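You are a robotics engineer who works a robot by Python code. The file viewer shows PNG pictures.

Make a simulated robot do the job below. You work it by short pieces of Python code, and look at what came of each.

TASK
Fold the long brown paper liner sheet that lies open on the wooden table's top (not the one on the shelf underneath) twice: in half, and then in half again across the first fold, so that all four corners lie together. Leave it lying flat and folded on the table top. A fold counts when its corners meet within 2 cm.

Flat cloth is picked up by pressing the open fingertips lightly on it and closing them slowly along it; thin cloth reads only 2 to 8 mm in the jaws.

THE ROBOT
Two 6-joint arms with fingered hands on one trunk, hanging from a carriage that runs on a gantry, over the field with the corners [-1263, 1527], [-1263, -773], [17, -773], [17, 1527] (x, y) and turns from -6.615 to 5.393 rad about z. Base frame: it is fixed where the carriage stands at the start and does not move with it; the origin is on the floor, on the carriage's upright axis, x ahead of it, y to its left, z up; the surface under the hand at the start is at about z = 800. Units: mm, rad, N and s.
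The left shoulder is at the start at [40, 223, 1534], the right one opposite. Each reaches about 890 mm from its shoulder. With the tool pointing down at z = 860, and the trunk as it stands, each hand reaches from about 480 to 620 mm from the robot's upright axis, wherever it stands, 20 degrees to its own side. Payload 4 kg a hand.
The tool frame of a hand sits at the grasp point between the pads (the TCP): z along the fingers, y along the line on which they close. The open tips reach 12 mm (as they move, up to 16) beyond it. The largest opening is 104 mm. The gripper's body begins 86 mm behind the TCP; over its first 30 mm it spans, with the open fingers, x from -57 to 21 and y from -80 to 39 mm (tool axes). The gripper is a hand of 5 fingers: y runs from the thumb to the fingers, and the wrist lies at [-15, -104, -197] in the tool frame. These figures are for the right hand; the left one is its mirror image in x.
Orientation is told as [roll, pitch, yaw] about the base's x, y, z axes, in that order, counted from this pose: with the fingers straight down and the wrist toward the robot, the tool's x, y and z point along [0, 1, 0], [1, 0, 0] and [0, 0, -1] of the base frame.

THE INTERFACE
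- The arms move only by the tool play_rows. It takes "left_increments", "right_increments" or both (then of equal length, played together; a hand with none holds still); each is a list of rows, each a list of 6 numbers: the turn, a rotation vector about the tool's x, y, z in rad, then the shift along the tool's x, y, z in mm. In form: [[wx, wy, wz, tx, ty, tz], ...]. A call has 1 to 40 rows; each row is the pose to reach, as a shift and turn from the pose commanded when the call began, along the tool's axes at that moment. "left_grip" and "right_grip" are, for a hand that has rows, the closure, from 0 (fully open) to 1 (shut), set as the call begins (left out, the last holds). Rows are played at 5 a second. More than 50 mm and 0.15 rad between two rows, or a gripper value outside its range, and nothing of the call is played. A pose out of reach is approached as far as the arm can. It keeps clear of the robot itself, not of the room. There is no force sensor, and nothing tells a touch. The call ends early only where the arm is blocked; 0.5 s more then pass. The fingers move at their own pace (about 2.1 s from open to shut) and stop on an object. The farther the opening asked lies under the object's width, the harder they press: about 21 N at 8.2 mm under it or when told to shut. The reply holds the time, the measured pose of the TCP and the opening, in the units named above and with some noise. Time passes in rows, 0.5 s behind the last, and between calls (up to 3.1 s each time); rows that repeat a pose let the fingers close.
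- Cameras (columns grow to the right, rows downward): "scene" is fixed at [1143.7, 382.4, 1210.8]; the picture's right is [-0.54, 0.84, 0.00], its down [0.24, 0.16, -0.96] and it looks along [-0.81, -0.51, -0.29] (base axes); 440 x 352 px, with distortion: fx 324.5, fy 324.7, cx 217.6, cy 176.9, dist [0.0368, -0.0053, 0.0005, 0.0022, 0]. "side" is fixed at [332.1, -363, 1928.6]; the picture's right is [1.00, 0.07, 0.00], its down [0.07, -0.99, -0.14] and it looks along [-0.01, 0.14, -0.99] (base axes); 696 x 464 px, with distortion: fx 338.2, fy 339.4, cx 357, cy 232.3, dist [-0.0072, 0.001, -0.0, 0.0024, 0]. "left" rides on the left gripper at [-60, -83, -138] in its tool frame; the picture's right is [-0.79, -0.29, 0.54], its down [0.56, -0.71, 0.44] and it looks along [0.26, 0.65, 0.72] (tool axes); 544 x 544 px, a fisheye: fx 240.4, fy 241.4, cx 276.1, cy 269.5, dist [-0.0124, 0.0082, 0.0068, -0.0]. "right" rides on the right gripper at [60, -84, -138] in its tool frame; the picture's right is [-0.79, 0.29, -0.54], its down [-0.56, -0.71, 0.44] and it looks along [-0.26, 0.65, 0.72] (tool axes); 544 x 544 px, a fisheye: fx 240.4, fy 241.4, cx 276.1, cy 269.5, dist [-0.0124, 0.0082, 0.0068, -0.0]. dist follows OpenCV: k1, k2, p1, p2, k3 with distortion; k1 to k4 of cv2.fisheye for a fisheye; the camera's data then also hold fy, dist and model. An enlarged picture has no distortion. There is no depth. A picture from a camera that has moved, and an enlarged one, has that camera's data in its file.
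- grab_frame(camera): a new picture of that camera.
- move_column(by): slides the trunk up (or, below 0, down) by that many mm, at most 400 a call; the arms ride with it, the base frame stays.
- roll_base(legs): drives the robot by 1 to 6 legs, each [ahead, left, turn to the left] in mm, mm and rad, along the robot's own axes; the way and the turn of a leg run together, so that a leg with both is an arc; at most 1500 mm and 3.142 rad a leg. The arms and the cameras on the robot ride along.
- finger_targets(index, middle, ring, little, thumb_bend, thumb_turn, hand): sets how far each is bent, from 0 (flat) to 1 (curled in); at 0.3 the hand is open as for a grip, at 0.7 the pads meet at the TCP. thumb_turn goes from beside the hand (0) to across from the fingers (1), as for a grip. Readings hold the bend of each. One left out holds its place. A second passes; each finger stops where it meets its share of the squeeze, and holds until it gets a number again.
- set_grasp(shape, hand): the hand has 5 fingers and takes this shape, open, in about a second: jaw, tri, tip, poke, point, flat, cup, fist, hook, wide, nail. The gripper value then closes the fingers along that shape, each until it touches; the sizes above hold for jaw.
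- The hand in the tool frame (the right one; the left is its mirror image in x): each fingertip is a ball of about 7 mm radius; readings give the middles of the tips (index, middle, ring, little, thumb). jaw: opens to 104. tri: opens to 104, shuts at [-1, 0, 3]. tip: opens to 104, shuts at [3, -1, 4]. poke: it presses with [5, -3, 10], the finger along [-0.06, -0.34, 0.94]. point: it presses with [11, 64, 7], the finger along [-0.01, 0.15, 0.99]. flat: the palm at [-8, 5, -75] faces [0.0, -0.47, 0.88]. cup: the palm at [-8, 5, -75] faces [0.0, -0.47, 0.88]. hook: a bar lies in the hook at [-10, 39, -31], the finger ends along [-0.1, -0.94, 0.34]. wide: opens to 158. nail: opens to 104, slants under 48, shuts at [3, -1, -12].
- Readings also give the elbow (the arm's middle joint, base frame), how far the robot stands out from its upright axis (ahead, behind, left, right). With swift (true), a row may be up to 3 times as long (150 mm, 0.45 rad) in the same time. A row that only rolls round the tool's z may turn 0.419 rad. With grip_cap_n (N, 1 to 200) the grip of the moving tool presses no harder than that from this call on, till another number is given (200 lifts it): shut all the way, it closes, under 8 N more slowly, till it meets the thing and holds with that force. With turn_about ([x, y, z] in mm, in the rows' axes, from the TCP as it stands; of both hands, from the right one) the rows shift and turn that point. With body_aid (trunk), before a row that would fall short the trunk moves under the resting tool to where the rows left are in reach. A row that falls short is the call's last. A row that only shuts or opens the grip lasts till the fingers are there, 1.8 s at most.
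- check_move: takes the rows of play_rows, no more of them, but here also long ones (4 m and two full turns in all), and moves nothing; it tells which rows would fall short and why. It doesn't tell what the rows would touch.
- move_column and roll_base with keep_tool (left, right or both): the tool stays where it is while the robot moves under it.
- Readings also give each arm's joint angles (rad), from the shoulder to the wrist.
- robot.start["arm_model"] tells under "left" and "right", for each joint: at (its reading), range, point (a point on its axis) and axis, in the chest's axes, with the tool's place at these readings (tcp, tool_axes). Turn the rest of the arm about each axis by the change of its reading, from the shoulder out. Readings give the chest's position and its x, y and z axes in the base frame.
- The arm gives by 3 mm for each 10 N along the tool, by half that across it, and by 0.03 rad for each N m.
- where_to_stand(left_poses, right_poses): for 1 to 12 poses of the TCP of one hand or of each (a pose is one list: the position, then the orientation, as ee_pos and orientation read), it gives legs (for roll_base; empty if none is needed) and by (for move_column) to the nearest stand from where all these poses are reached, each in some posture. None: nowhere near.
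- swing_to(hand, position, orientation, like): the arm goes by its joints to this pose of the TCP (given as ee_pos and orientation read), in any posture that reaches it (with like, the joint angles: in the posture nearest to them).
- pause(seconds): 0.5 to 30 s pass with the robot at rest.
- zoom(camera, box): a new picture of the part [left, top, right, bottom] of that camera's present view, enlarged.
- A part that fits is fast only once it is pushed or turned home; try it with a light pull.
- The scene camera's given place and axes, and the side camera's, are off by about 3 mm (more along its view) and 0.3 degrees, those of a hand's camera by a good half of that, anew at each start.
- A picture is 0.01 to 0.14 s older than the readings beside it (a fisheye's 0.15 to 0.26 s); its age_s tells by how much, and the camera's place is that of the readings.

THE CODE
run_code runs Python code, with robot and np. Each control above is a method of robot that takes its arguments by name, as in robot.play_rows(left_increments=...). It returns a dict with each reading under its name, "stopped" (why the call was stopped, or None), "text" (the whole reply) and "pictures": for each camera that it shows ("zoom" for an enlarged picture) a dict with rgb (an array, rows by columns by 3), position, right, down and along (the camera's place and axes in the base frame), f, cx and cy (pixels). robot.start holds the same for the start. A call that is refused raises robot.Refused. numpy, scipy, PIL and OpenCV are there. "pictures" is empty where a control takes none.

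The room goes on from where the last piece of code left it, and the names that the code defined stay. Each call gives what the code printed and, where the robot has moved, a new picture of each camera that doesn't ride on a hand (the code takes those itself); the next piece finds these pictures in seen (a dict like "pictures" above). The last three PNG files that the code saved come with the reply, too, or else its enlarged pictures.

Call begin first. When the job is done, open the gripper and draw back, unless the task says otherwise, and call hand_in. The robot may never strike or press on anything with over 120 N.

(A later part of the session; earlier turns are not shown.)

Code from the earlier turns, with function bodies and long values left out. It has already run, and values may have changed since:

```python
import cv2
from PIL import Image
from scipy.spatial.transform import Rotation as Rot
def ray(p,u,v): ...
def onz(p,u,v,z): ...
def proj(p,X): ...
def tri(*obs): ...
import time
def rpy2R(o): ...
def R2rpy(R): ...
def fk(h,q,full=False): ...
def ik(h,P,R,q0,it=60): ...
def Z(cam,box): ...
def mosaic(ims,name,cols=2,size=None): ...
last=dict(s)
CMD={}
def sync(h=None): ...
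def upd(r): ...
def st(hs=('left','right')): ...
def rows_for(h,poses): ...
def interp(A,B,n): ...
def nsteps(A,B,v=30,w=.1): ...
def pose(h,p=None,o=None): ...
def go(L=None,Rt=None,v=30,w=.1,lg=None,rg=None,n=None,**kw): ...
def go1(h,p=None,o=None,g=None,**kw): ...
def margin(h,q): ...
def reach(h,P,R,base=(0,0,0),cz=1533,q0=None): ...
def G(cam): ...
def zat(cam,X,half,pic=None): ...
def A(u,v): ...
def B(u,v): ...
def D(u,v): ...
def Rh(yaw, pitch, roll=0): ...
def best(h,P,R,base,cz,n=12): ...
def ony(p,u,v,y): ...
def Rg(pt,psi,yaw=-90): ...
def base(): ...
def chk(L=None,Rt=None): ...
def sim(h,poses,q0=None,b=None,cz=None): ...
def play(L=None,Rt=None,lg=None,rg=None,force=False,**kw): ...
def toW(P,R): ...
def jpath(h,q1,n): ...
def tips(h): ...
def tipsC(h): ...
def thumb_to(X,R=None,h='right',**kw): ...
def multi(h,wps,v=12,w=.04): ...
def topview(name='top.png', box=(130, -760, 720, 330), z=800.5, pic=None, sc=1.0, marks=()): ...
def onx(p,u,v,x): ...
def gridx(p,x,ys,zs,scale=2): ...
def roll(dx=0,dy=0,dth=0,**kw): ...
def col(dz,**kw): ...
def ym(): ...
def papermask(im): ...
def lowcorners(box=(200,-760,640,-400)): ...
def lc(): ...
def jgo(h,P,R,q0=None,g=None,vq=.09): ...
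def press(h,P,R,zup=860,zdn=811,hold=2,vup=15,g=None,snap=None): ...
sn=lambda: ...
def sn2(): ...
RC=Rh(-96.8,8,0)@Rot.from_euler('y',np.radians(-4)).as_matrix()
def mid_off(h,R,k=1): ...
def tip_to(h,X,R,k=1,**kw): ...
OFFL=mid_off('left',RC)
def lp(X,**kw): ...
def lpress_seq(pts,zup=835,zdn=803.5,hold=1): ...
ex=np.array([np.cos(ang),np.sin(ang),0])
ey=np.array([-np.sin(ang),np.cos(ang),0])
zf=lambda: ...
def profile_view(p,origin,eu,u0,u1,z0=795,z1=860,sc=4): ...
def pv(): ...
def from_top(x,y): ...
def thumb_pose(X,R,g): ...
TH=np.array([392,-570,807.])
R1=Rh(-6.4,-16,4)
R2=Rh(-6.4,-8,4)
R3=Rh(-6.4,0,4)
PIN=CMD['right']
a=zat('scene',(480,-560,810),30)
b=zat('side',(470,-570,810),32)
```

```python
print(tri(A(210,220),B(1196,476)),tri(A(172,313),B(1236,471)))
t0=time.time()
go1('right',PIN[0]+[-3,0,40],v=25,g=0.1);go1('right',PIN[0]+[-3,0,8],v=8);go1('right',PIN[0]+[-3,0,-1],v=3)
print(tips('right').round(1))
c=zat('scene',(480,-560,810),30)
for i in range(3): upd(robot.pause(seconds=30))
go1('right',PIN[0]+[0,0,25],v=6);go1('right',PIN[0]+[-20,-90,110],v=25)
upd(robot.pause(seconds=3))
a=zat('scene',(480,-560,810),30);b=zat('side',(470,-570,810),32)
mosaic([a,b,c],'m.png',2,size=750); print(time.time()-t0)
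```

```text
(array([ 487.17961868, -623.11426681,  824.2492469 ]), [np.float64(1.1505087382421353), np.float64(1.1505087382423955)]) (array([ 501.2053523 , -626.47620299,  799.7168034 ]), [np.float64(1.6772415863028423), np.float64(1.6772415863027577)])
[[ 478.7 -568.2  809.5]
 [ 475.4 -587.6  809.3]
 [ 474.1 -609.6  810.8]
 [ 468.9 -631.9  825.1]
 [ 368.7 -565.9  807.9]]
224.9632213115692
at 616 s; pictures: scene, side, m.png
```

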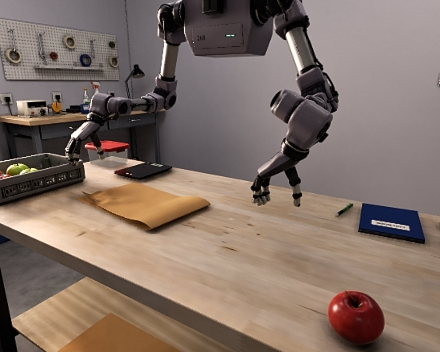

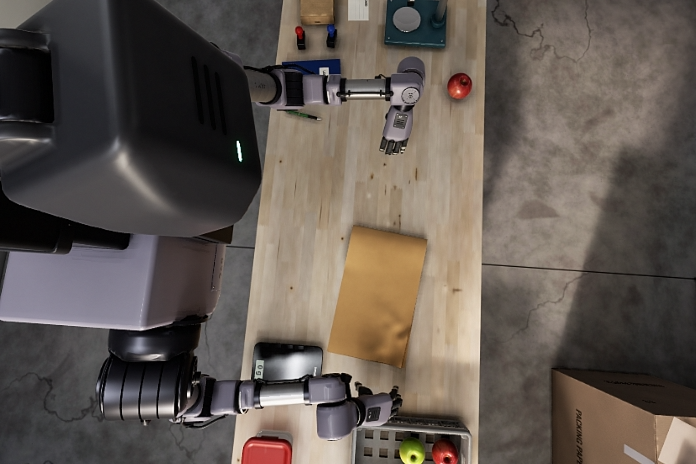

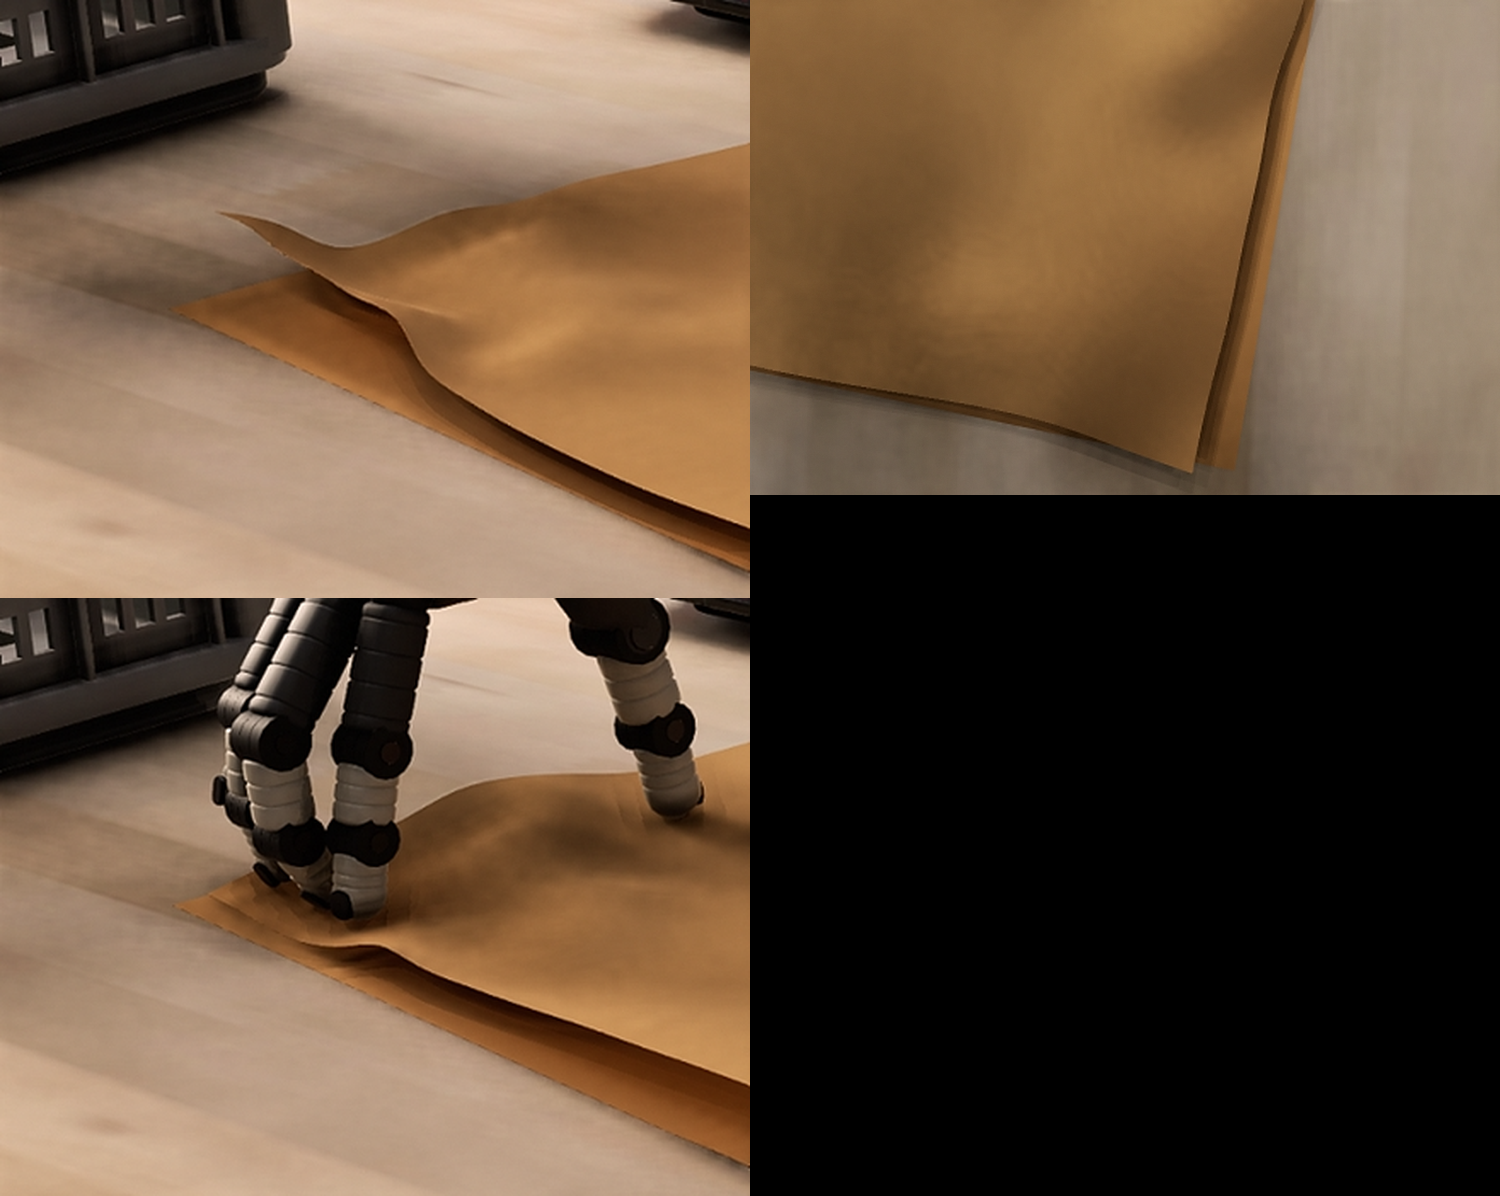

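```python
RCR=Rh(83.6,8,0)@Rot.from_euler('y',np.radians(4)).as_matrix()
jgo('right',(450,-640,930),RCR,q0=[0,.3,0,1.6,.5,-1.4,-1.3],g=.3);st(['right'])
OFFR=mid_off('right',RCR);print((np.array(last['right_fingertips'])@RCR.T).round(1))
def press_seq(h,R,OFF,pts,zup=835,zdn=801,hold=2,zend=None):
    pp=[];A_=CMD[h]
    for X in pts:
        up=(np.array([X[0],X[1],zup])-OFF,R);mid=(np.array([X[0],X[1],814])-OFF,R);dn=(np.array([X[0],X[1],zdn])-OFF,R)
        up0=(np.array([A_[0][0],A_[0][1],max(A_[0][2],zup-OFF[2])]),A_[1])
        if up0[0][2]-A_[0][2]>1: pp+=interp(A_,up0,nsteps(A_,up0,16))
        pp+=interp(up0,up,nsteps(up0,up,30))+[up]+interp(up,mid,nsteps(up,mid,11))+interp(mid,dn,3)+[dn]*hold
        A_=dn
    up0=(np.array([A_[0][0],A_[0][1],(zend or zup+15)-OFF[2]]),R)
    pp+=interp(A_,up0,4)
    return play(L=pp) if h=='left' else play(Rt=pp)
C0=np.array([501.5,-626.5,0])-41.3*ex
press_seq('right',RCR,OFFR,[C0+t*ey for t in (8,28,48,68,88,108)],zup=840,hold=5)
go1('right',(430,-700,930),v=25)
upd(robot.pause(seconds=2))
a=zat('scene',(480,-560,810),30);b=zat('side',(470,-570,810),32)
mosaic([a,b],'m.png',2,size=750)
```

```text
min z 895.0
right [ 448.2 -639.2  931.2] [0.067 0.143 1.457] w 74.9 err [-1.8  0.8  1.2] q [0.227, 0.396, 0.0, 1.541, 0.909, -1.747, -1.337]
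[[ -4.2  43.   -9.5]
 [ 14.5  40.9 -10.2]
 [ 34.6  39.7  -8.3]
 [ 57.1  37.2   4. ]
 [ -5.8 -44.3   2.8]]
at 646 s; pictures: scene, side, m.png
```

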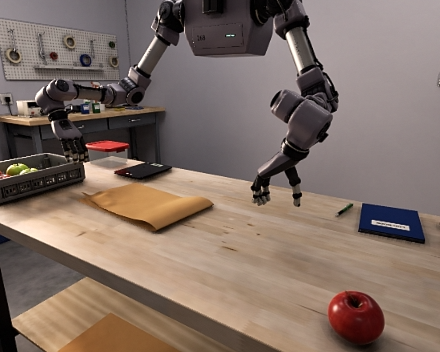

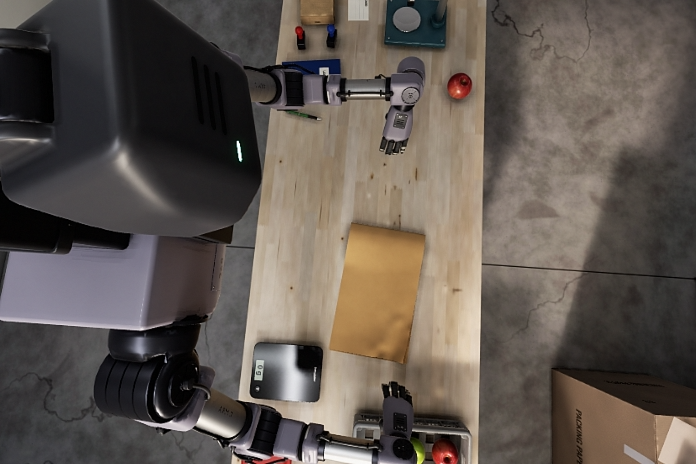

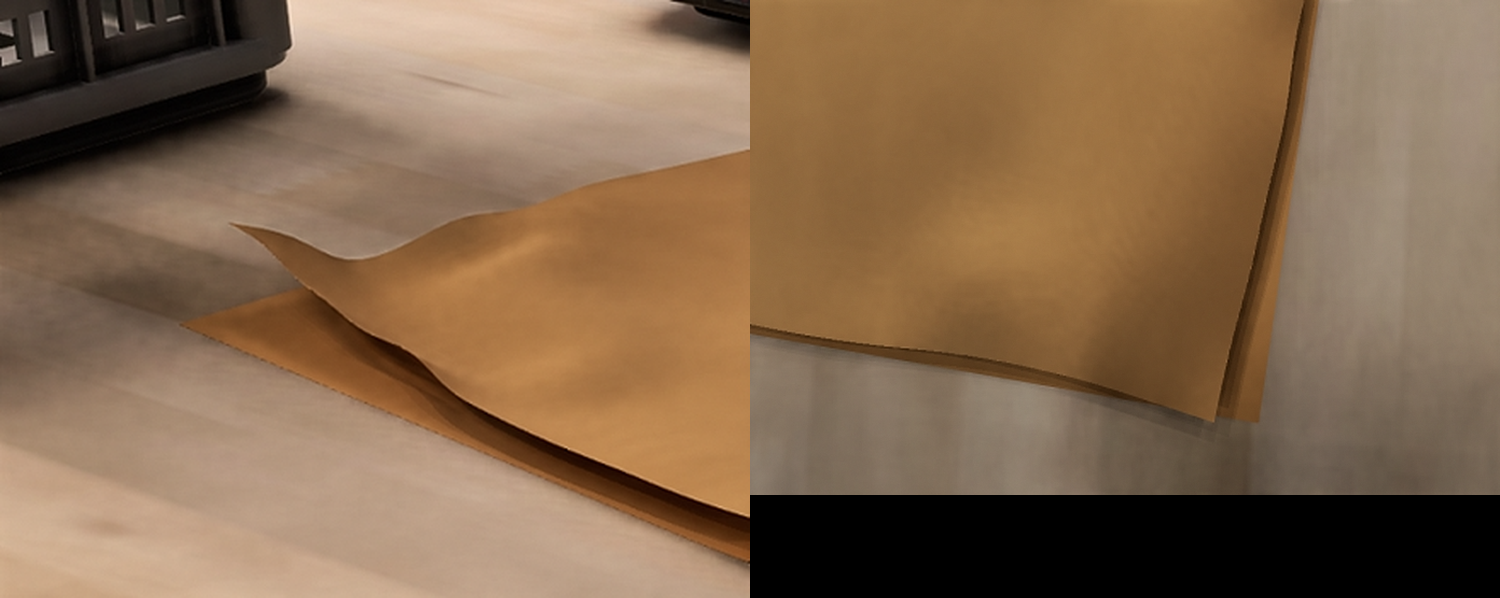

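```python
def quad(box=(150,-720,680,-60),sc=2,name='top.png',z=800.5):
    im,raw=topview(name,box,sc=1.5,z=z)
    im,raw=topview(None,box,sc=sc,z=z)
    m=cv2.morphologyEx(papermask(raw),cv2.MORPH_OPEN,np.ones((3,3)))
    n,lab,stt,_=cv2.connectedComponentsWithStats(m);k=1+np.argmax(stt[1:,4])
    v,u=np.nonzero(lab==k);x=box[0]+u/sc;y=box[3]-v/sc
    out=[(x[i],y[i]) for i in (np.argmin(x-y),np.argmax(x+y),np.argmax(x-y),np.argmin(x+y))]
    return np.array(out)  # near-left, far-left, far-right, near-right
Q=quad();print(Q)
```

```text
[[ 300.  -171.5]
 [ 549.5 -196. ]
 [ 508.  -612.5]
 [ 259.  -588. ]]
at 646 s; pictures: top.png
```

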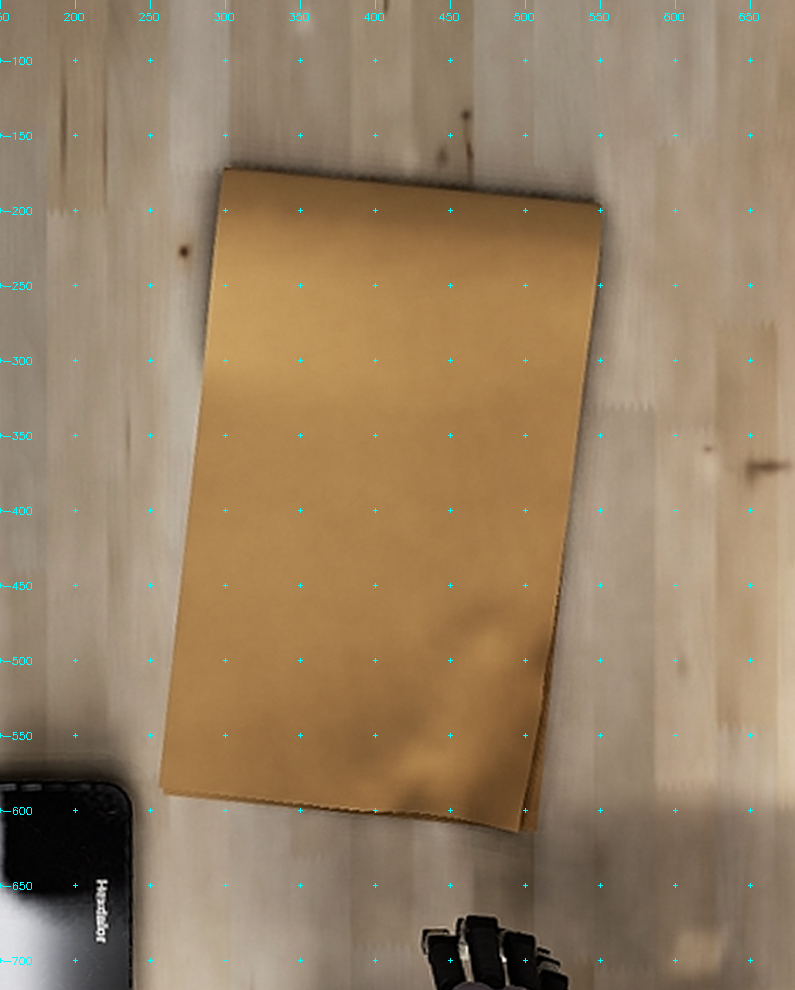

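```python
ang=np.radians(-5.65);ex=np.array([np.cos(ang),np.sin(ang),0]);ey=np.array([-np.sin(ang),np.cos(ang),0])
C0=np.array([508,-612.5,0])-41.3*ex
X=C0+5*ey
def rp(X,**kw): return go1('right',np.array(X,float)-OFFR,RCR,**kw)
rp((X[0]+6,X[1],850),v=25);rp((X[0]+6,X[1],828),v=10);rp((X[0]+1,X[1],812),v=4);rp((X[0],X[1],801),v=3)
print(tips('right').round(1))
a=zat('scene',(480,-570,810),30)
F0=np.array([424,-183,0.])
press_seq('left',RC,OFFL,[F0-4*ey+s_*ex for s_ in (0,50,96,-50,-98)],zup=840,hold=4)
lp((400,-80,870),v=25);upd(robot.pause(seconds=2))
b=zat('scene',(440,-200,810),45)
mosaic([a,b],'m.png',2,size=750)
Image.fromarray(pv()).save('a.png')
```

```text
[[ 448.9 -598.9  808.9]
 [ 467.2 -601.3  809.3]
 [ 487.7 -601.9  810.2]
 [ 510.2 -604.4  822.5]
 [ 447.9 -686.4  819.8]]
at 674 s; pictures: scene, side, m.png, a.png
```

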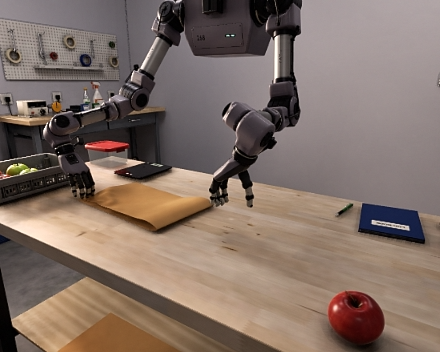

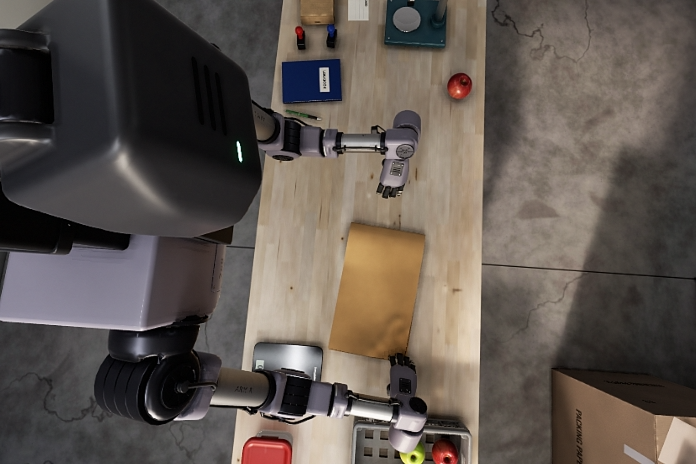

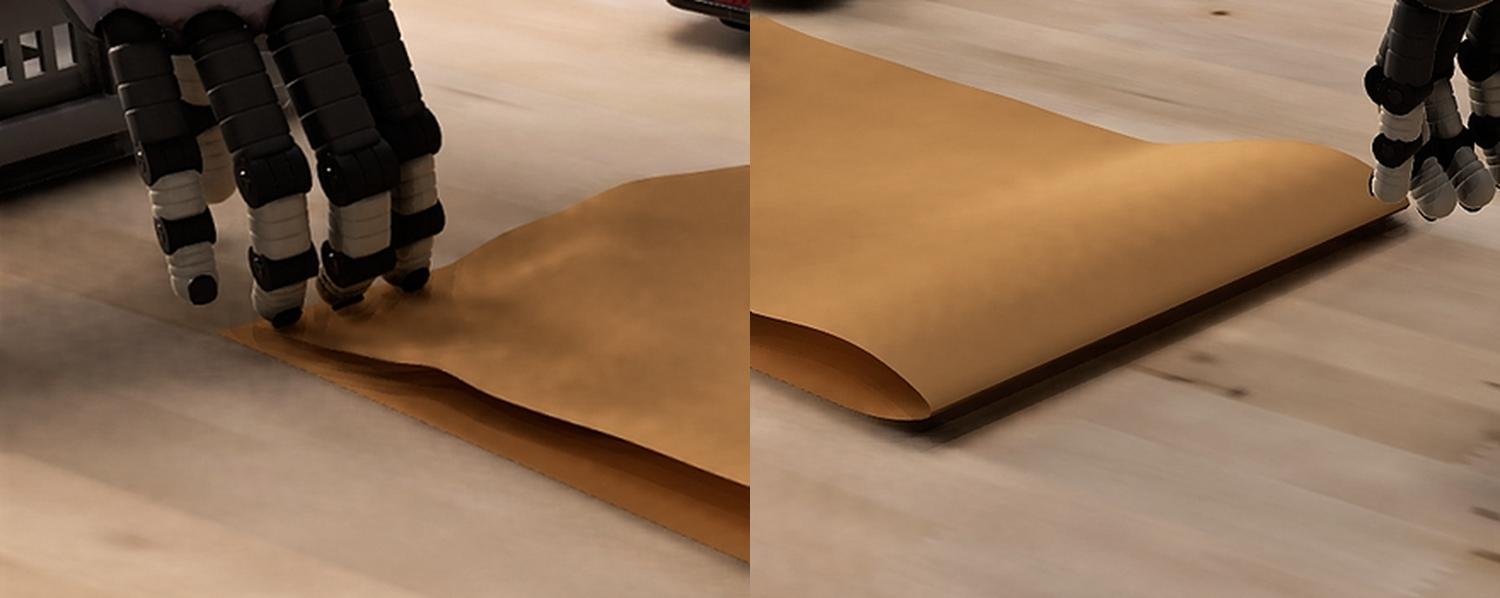

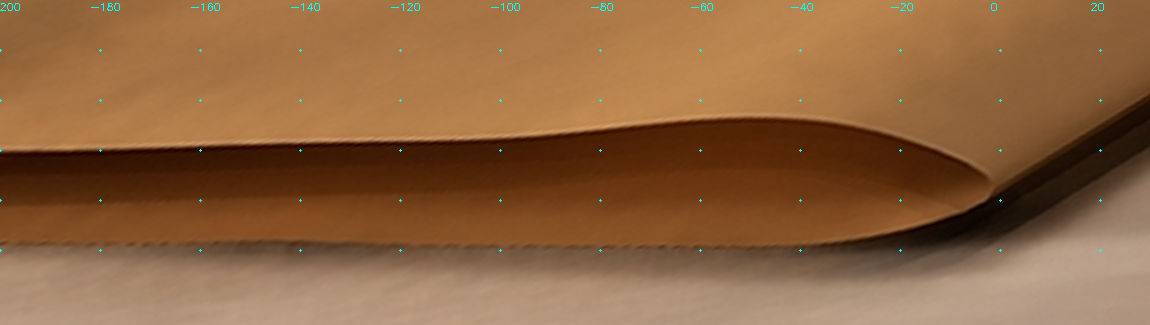

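```python
rp((X[0],X[1],830),v=6);go1('right',(430,-700,930),v=25)
upd(robot.pause(seconds=2))
a=zat('scene',(480,-560,810),30);b=zat('side',(470,-570,810),32)
mosaic([a,b],'m.png',2,size=750);Q=quad(name=None);print(Q)
```

```text
[[ 297.5 -163.5]
 [ 546.  -188.5]
 [ 503.5 -605.5]
 [ 254.  -580.5]]
at 680 s; pictures: scene, side, m.png
```

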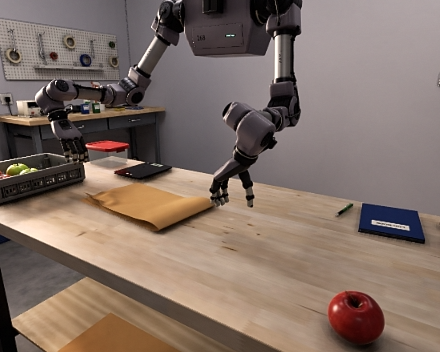

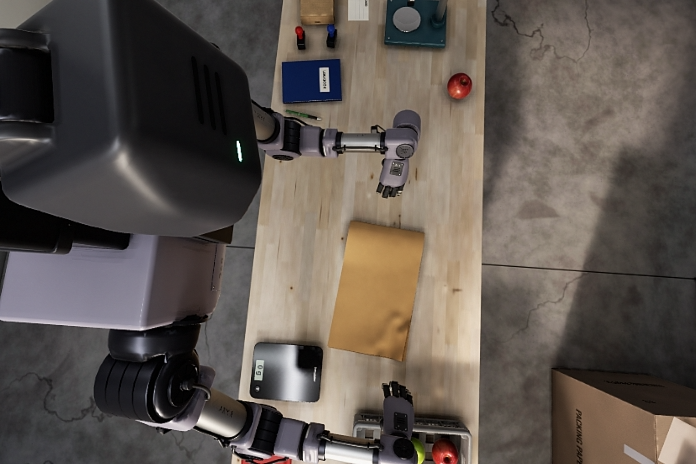

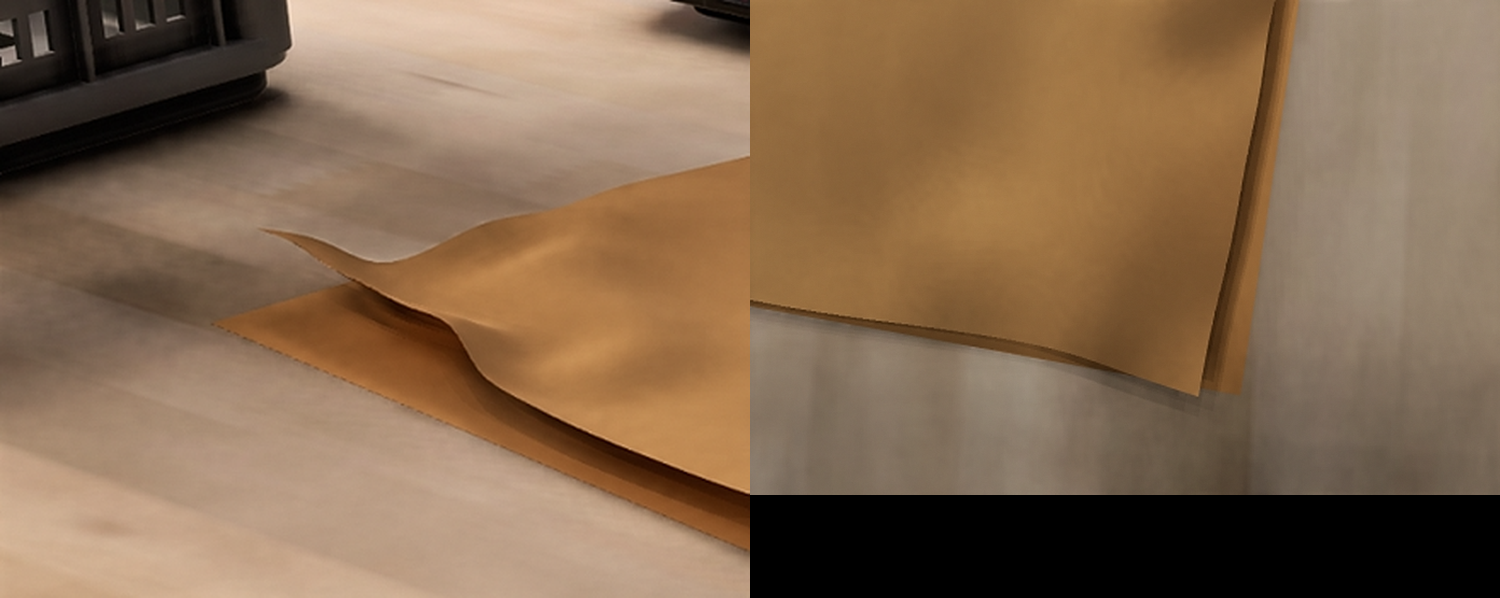

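```python
jgo('right',(400,-720,980),Rh(0,0),g=0)
col(40)
roll(0,-250)
jgo('left',(420,-250,900),Rh(-5,0,-3),g=0);st();print(base())
RL=Rh(-5,-1,-3)
go1('left',(405,-320,840),RL,v=20);go1('left',(405,-320,818),v=8);go1('left',(405,-320,810.5),v=3);print(tips('left').round(1))
go1('left',(400,-250,810.5),v=6)
st(['left'])
_=topview('top.png',(150,-680,680,0),sc=1.3)
mosaic([zat('scene',(450,-330,810),80),G('left')],'m.png',2,size=750)
```

```text
min z 923.0
min z 889.0
left [ 420.8 -251.4  899.2] [-0.053 -0.002 -0.086] w 96.2 err [ 0.8 -1.4 -0.8] q [-0.218, 0.131, 0.0, 1.773, 0.232, -0.913, -0.086]
right [ 400.7 -968.6 1020.1] [-0.004  0.004  0.005] w 95.7 err [ 0.1 -0.4  0.1] q [-0.447, 0.808, 0.0, 2.07, 0.438, -0.897, 0.464]
((11.4, -542.6, 0.009), 1476.9)
[[ 462.1 -336.3  809.9]
 [ 465.2 -316.5  808. ]
 [ 467.4 -295.6  810.1]
 [ 463.3 -269.4  827.8]
 [ 346.9 -313.9  808.6]]
left [ 400.4 -250.5  811.8] [-0.049 -0.022 -0.089] w 95.7 err [ 0.4 -0.5  1.3] q [-0.204, 0.105, 0.0, 1.475, 0.288, -0.62, -0.201]
at 701 s; pictures: scene, side, top.png, m.png
```

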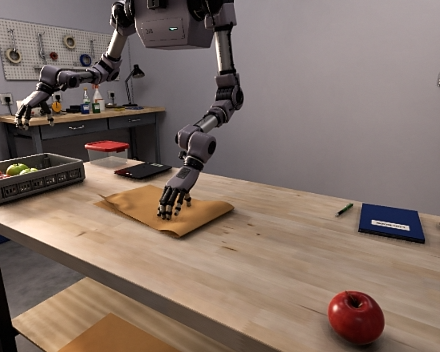

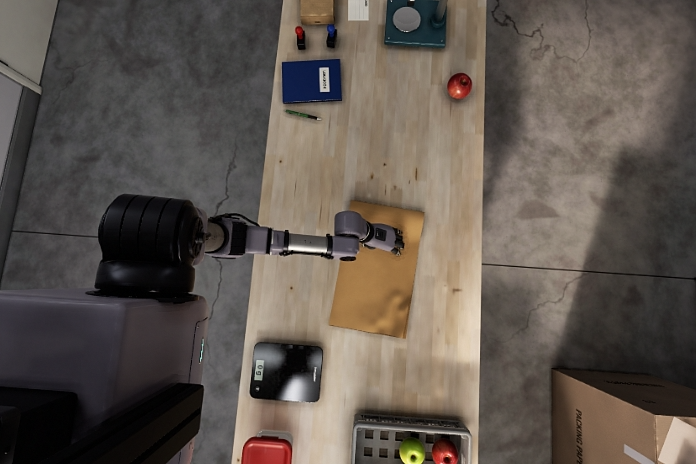

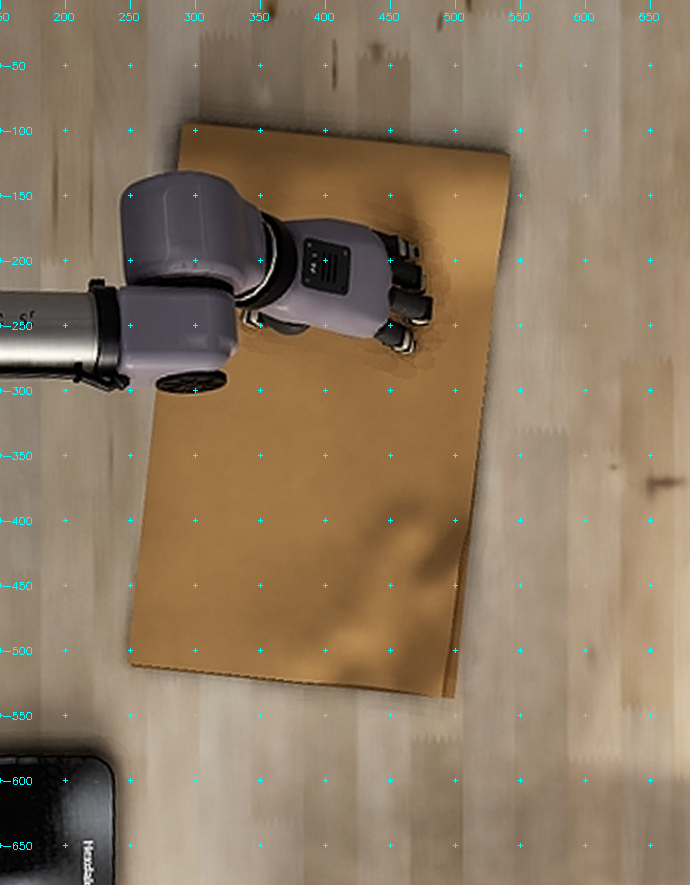

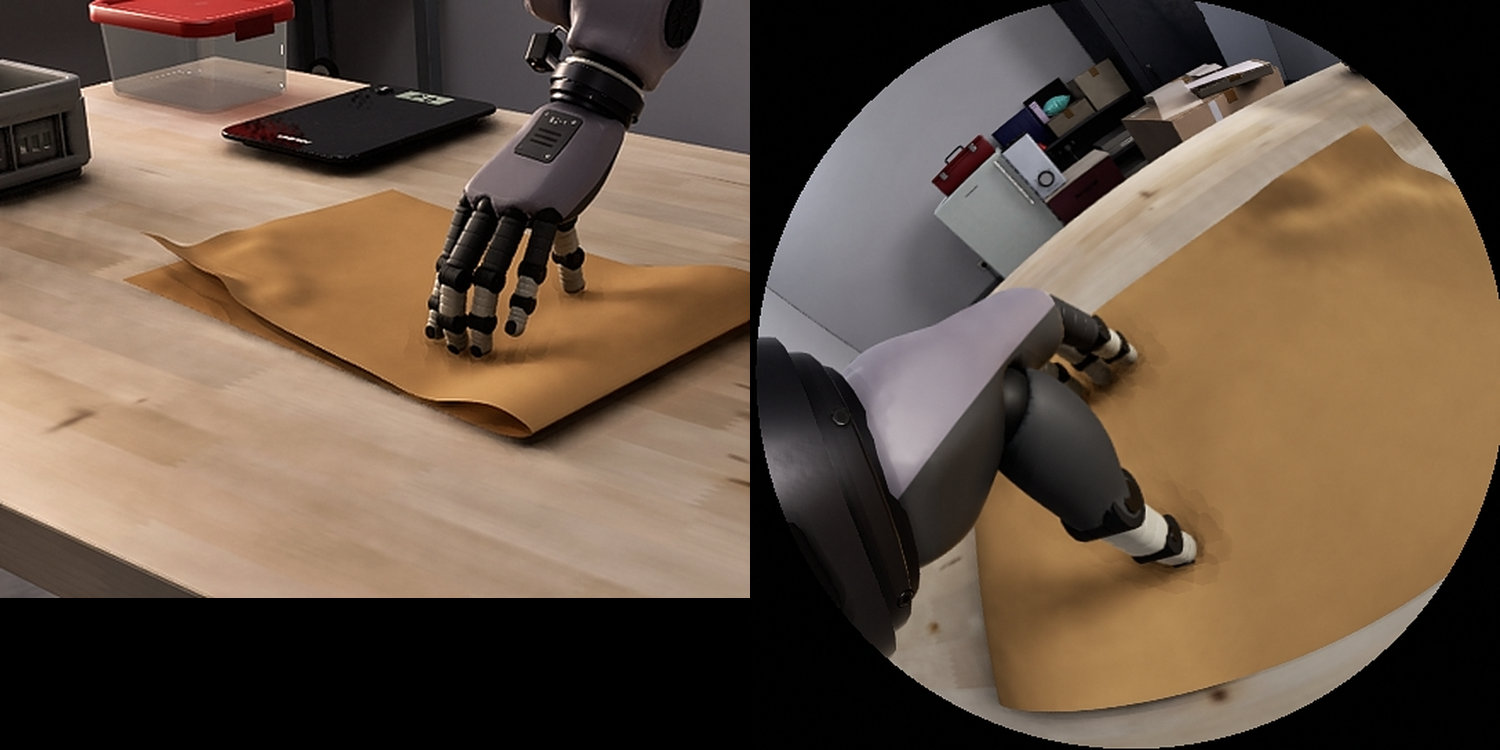

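```python
go1('left',(400,-170,810.5),v=8)
play(L=multi('left',[((400,-170,810.5),Rh(-5-a_,-1,-3)) for a_ in (29,58,87)],v=8,w=.06));st(['left'])
go1('left',(400,-170,830),v=6);go1('left',(400,-170,870),v=20)
go1('left',(350,-170,870),Rh(5,-1,-3),w=.13)
_=topview('top.png',(50,-480,680,150),sc=1.3)
```

```text
left [ 401.6 -169.6  812.1] [-0.051 -0.02  -1.6  ] w 95.2 err [1.6 0.4 1.6] q [0.398, 0.36, 0.0, 0.696, 0.974, -1.464, -2.059]
at 717 s; pictures: scene, side, top.png
```

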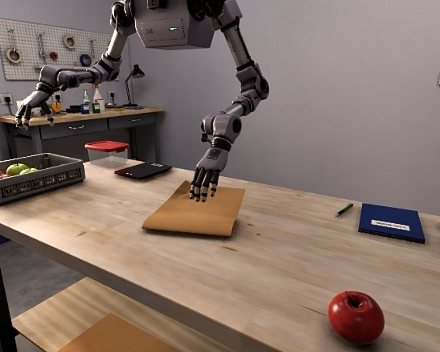

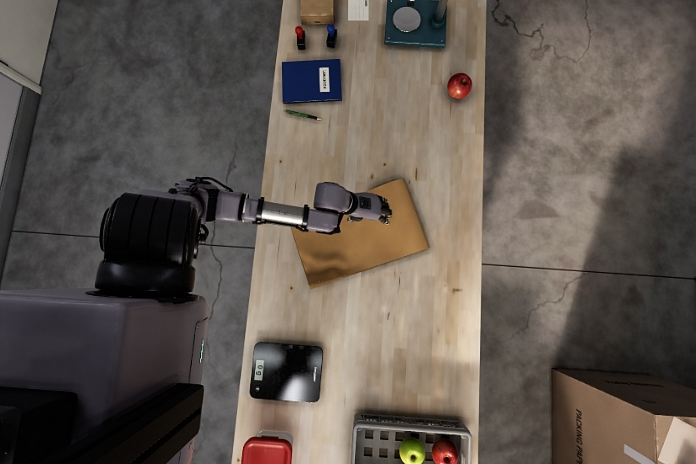

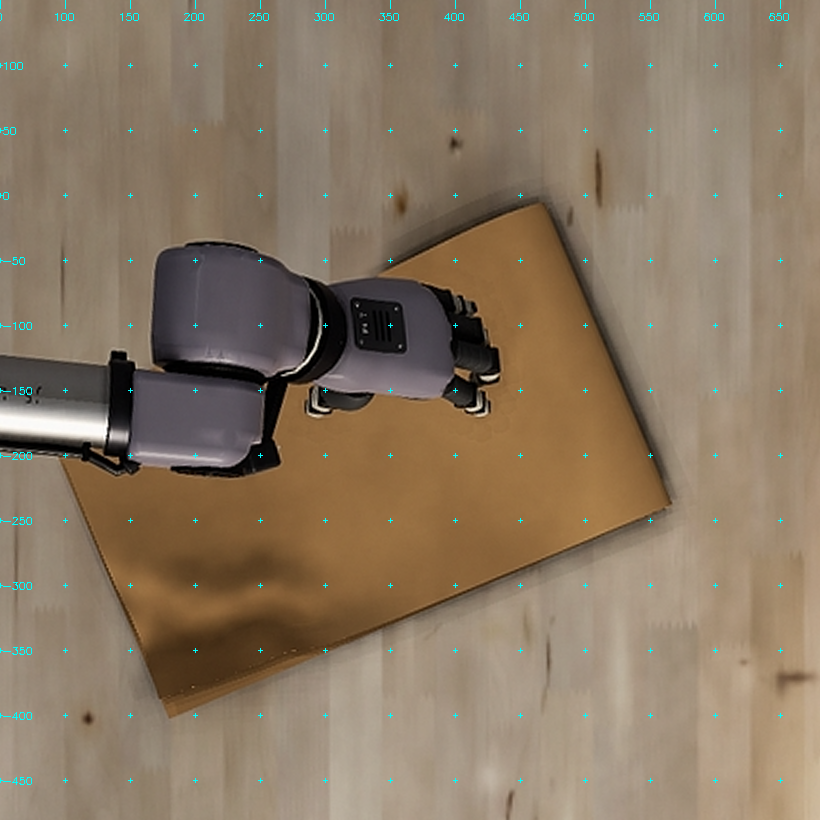

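```python
def spin(h,c0,c1,yaw0,yaw1,z=809.5,roll_=-3,pitch=-1.3,v=8):
    go1(h,(c0[0],c0[1],860),Rh(yaw0,pitch,roll_),v=30,w=.13)
    go1(h,(c0[0],c0[1],818),v=12);go1(h,(c0[0],c0[1],z),v=3)
    print(tips(h)[:,2].round(1))
    n=max(1,int(abs(yaw1-yaw0)/25));c0=np.array(c0,float);c1=np.array(c1,float)
    pp=multi(h,[((*(c0+(c1-c0)*t),z),Rh(yaw0+(yaw1-yaw0)*t,pitch,roll_)) for t in np.arange(1,n+1)/n],v=v,w=.05)
    play(L=pp) if h=='left' else play(Rt=pp)
    print(tips(h)[:,2].round(1))
    go1(h,(c1[0],c1[1],825),v=5);go1(h,(c1[0],c1[1],870),v=20)
spin('left',(345,-195),(345,-195),12,-85)
go1('left',(340,-60,900),Rh(0,0),w=.13)
_=topview('top.png',(50,-480,680,150),sc=1.3)
```

```text
[810.  807.3 810.1 827.6 808.2]
[809.8 807.9 809.7 827.2 807.5]
at 735 s; pictures: scene, side, top.png
```

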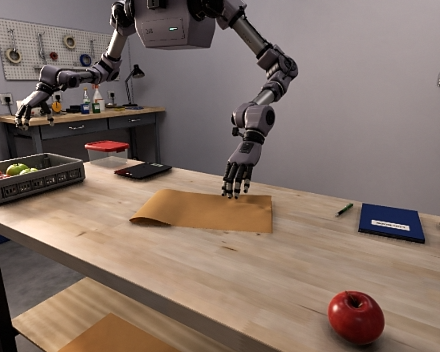

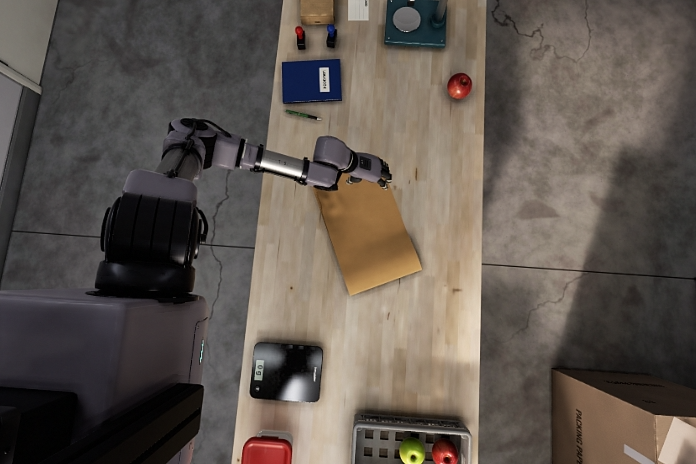

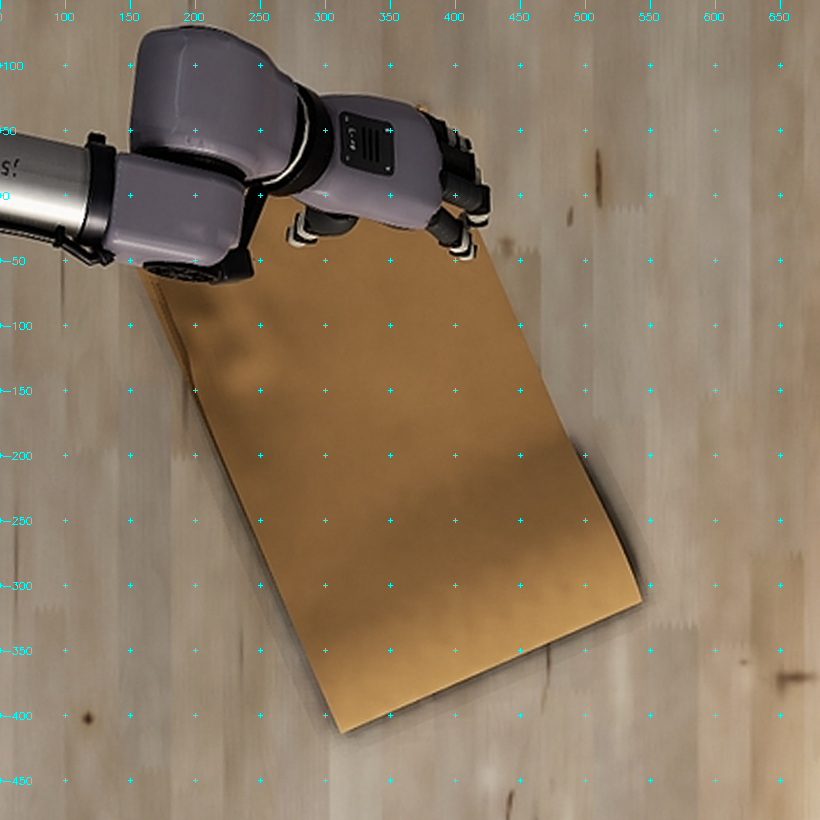

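```python
spin('left',(345,-170),(340,-190),5,-19.5)
go1('left',(380,60,930),Rh(0,0),w=.13)
Q=quad((-100,-520,600,120),name=None);print(Q)
_=topview('top.png',(-100,-520,600,120),sc=1.4)
```

```text
[810.3 808.4 810.3 827.7 808.6]
[810.2 808.2 810.4 828.1 809.3]
[[ 199.5   16. ]
 [ 450.5   30.5]
 [ 475.5 -385. ]
 [ 225.  -399. ]]
at 751 s; pictures: scene, side, top.png
```

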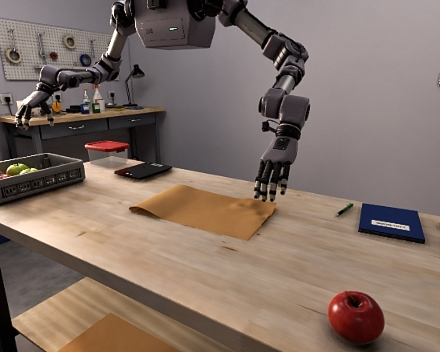

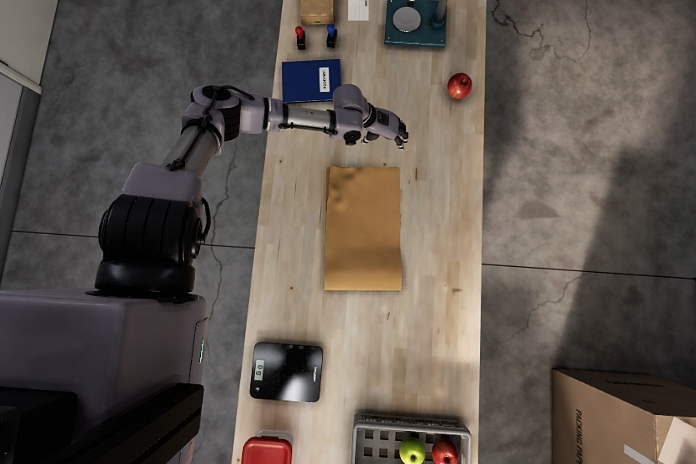

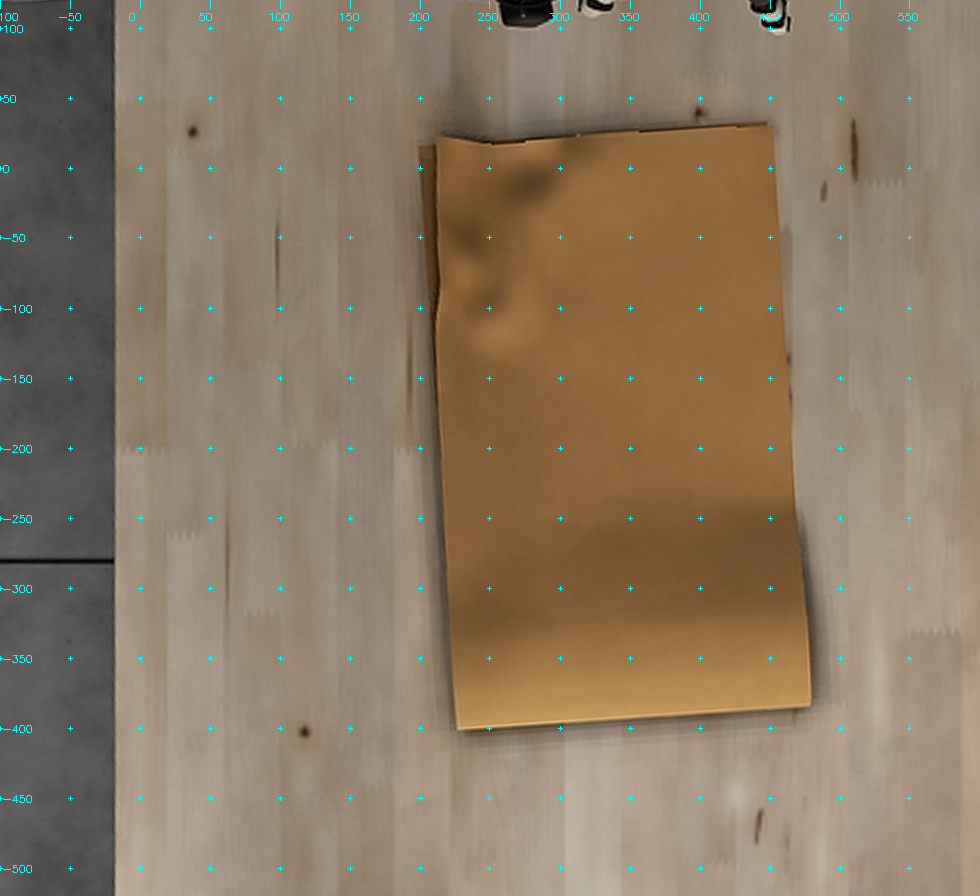

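```python
roll(-100,30)
go1('left',(370,-182,860),Rh(0,-1.3,-3),v=30)
go1('left',(370,-182,818),v=12);go1('left',(370,-182,809.5),v=3)
go1('left',(320,-190,809.5),Rh(-4,-1.3,-3),v=7,w=.02)
roll(-200,0);st();print(base())
_=topview('top.png',(-150,-520,450,120),sc=1.4)
```

```text
left [ 124.6 -190.7  811. ] [-0.053 -0.022 -0.071] w 93.5 err [0. 0. 0.] q [-0.152, 0.169, 0.0, 1.417, 0.36, -0.614, -0.201]
right [ 107.1 -940.5 1020.4] [-0.004  0.004  0.005] w 95.7 err [0. 0. 0.] q [-0.447, 0.808, 0.0, 2.07, 0.438, -0.897, 0.464]
((-281.5, -517.6, 0.008), 1477.7)
at 765 s; pictures: scene, side, top.png
```

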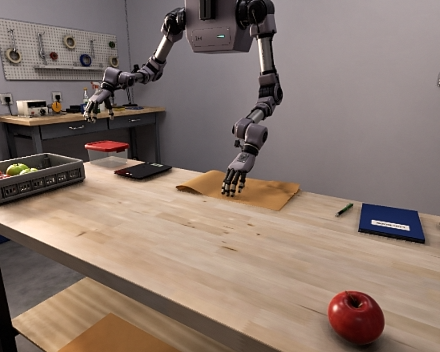

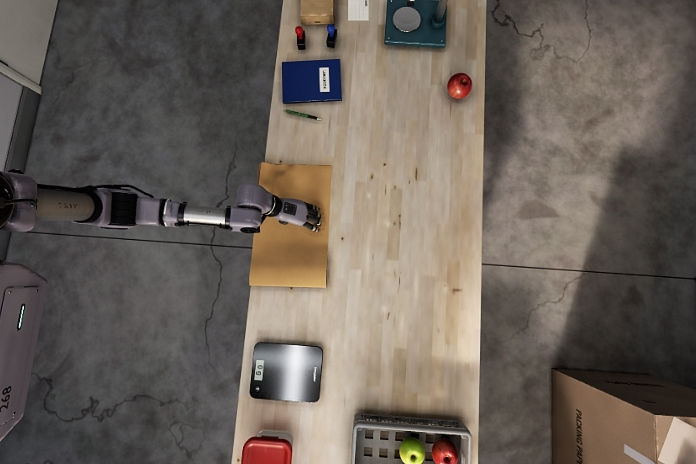

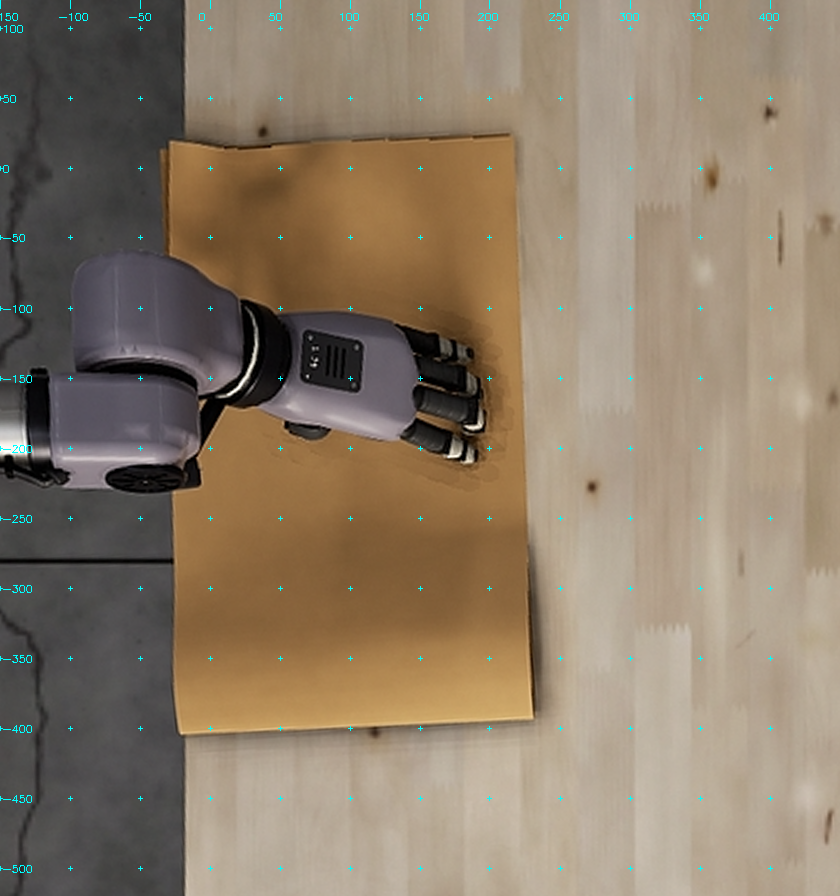

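```python
go1('left',(124.6-31,-190.7,809.5),Rh(-7.5,-1.3,-3),v=5,w=.015)
go1('left',CMD['left'][0]+[0,0,15],v=5);go1('left',CMD['left'][0]+[0,0,50],v=20)
go1('left',(150,120,930),Rh(0,0),v=30)
Q=quad((-150,-520,450,120),name=None);print(Q)
_=topview('top.png',(-150,-520,450,120),sc=1.4)
```

```text
[[ -40.    27.5]
 [ 200.    19.5]
 [ 196.5 -396. ]
 [ -56.5 -393. ]]
at 777 s; pictures: scene, side, top.png
```

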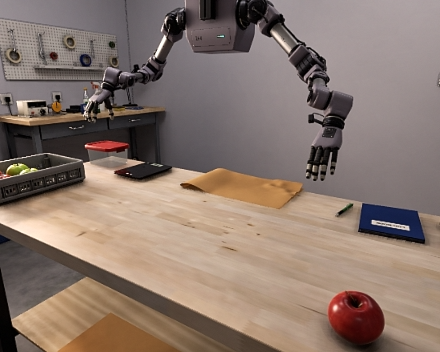

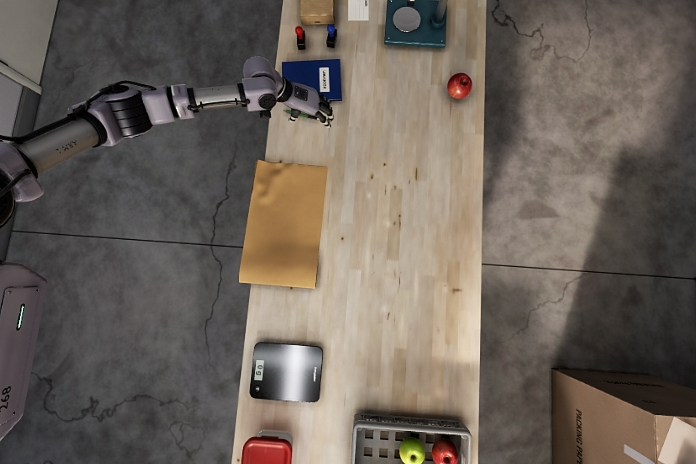

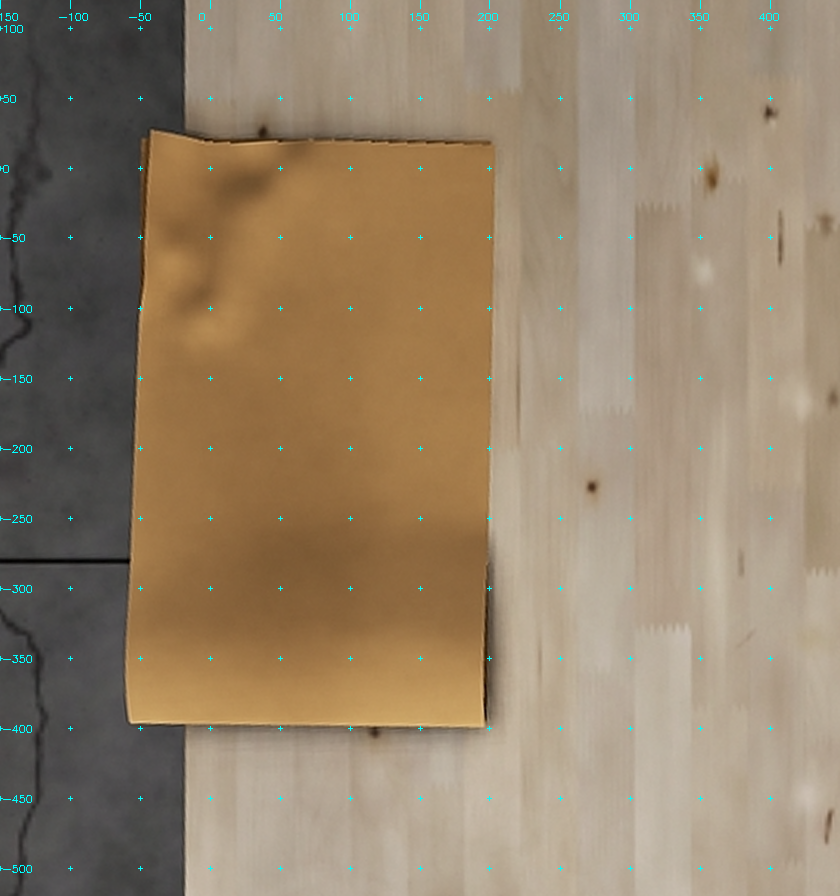

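```python
go1('left',(105,-170,860),Rh(0,-1.3,-3),v=30)
go1('left',(105,-170,818),v=12);go1('left',(105,-170,809.5),v=3)
go1('left',(91.5,-170,809.5),Rh(.8,-1.3,-3),v=3)
go1('left',CMD['left'][0]+[0,0,15],v=5);go1('left',(120,-170,900),v=20)
roll(-240,220);col(-60)
go1('left',(-90,60,880),Rh(0,-15),v=30,g=.72)
st();print(base())
Q=quad((-150,-520,450,120),name=None);print(Q)
_=topview('top.png',(-150,-520,450,120),sc=1.4)
c=G('left')
mosaic([c,zat('left',(-30,0,805),60,c),zat('scene',(-20,-20,810),25)],'m.png',2,size=750)
```

```text
left [-91.5  61.2 879.4] [ 0.002 -0.257 -0.001] w 57.2 err [-1.5  1.2 -0.6] q [-0.309, 0.3, 0.0, 1.794, 0.201, -0.574, 0.108]
right [-130.6 -725.2  961.3] [-0.004  0.004  0.005] w 95.7 err [-0.1 -0.4 -0.1] q [-0.445, 0.801, 0.0, 2.065, 0.436, -0.895, 0.456]
((-516.7, -300.4, 0.006), 1418.1)
[[ -51.    26.5]
 [ 188.    21. ]
 [ 188.5 -395.5]
 [ -64.5 -394. ]]
at 798 s; pictures: scene, side, top.png, m.png
```

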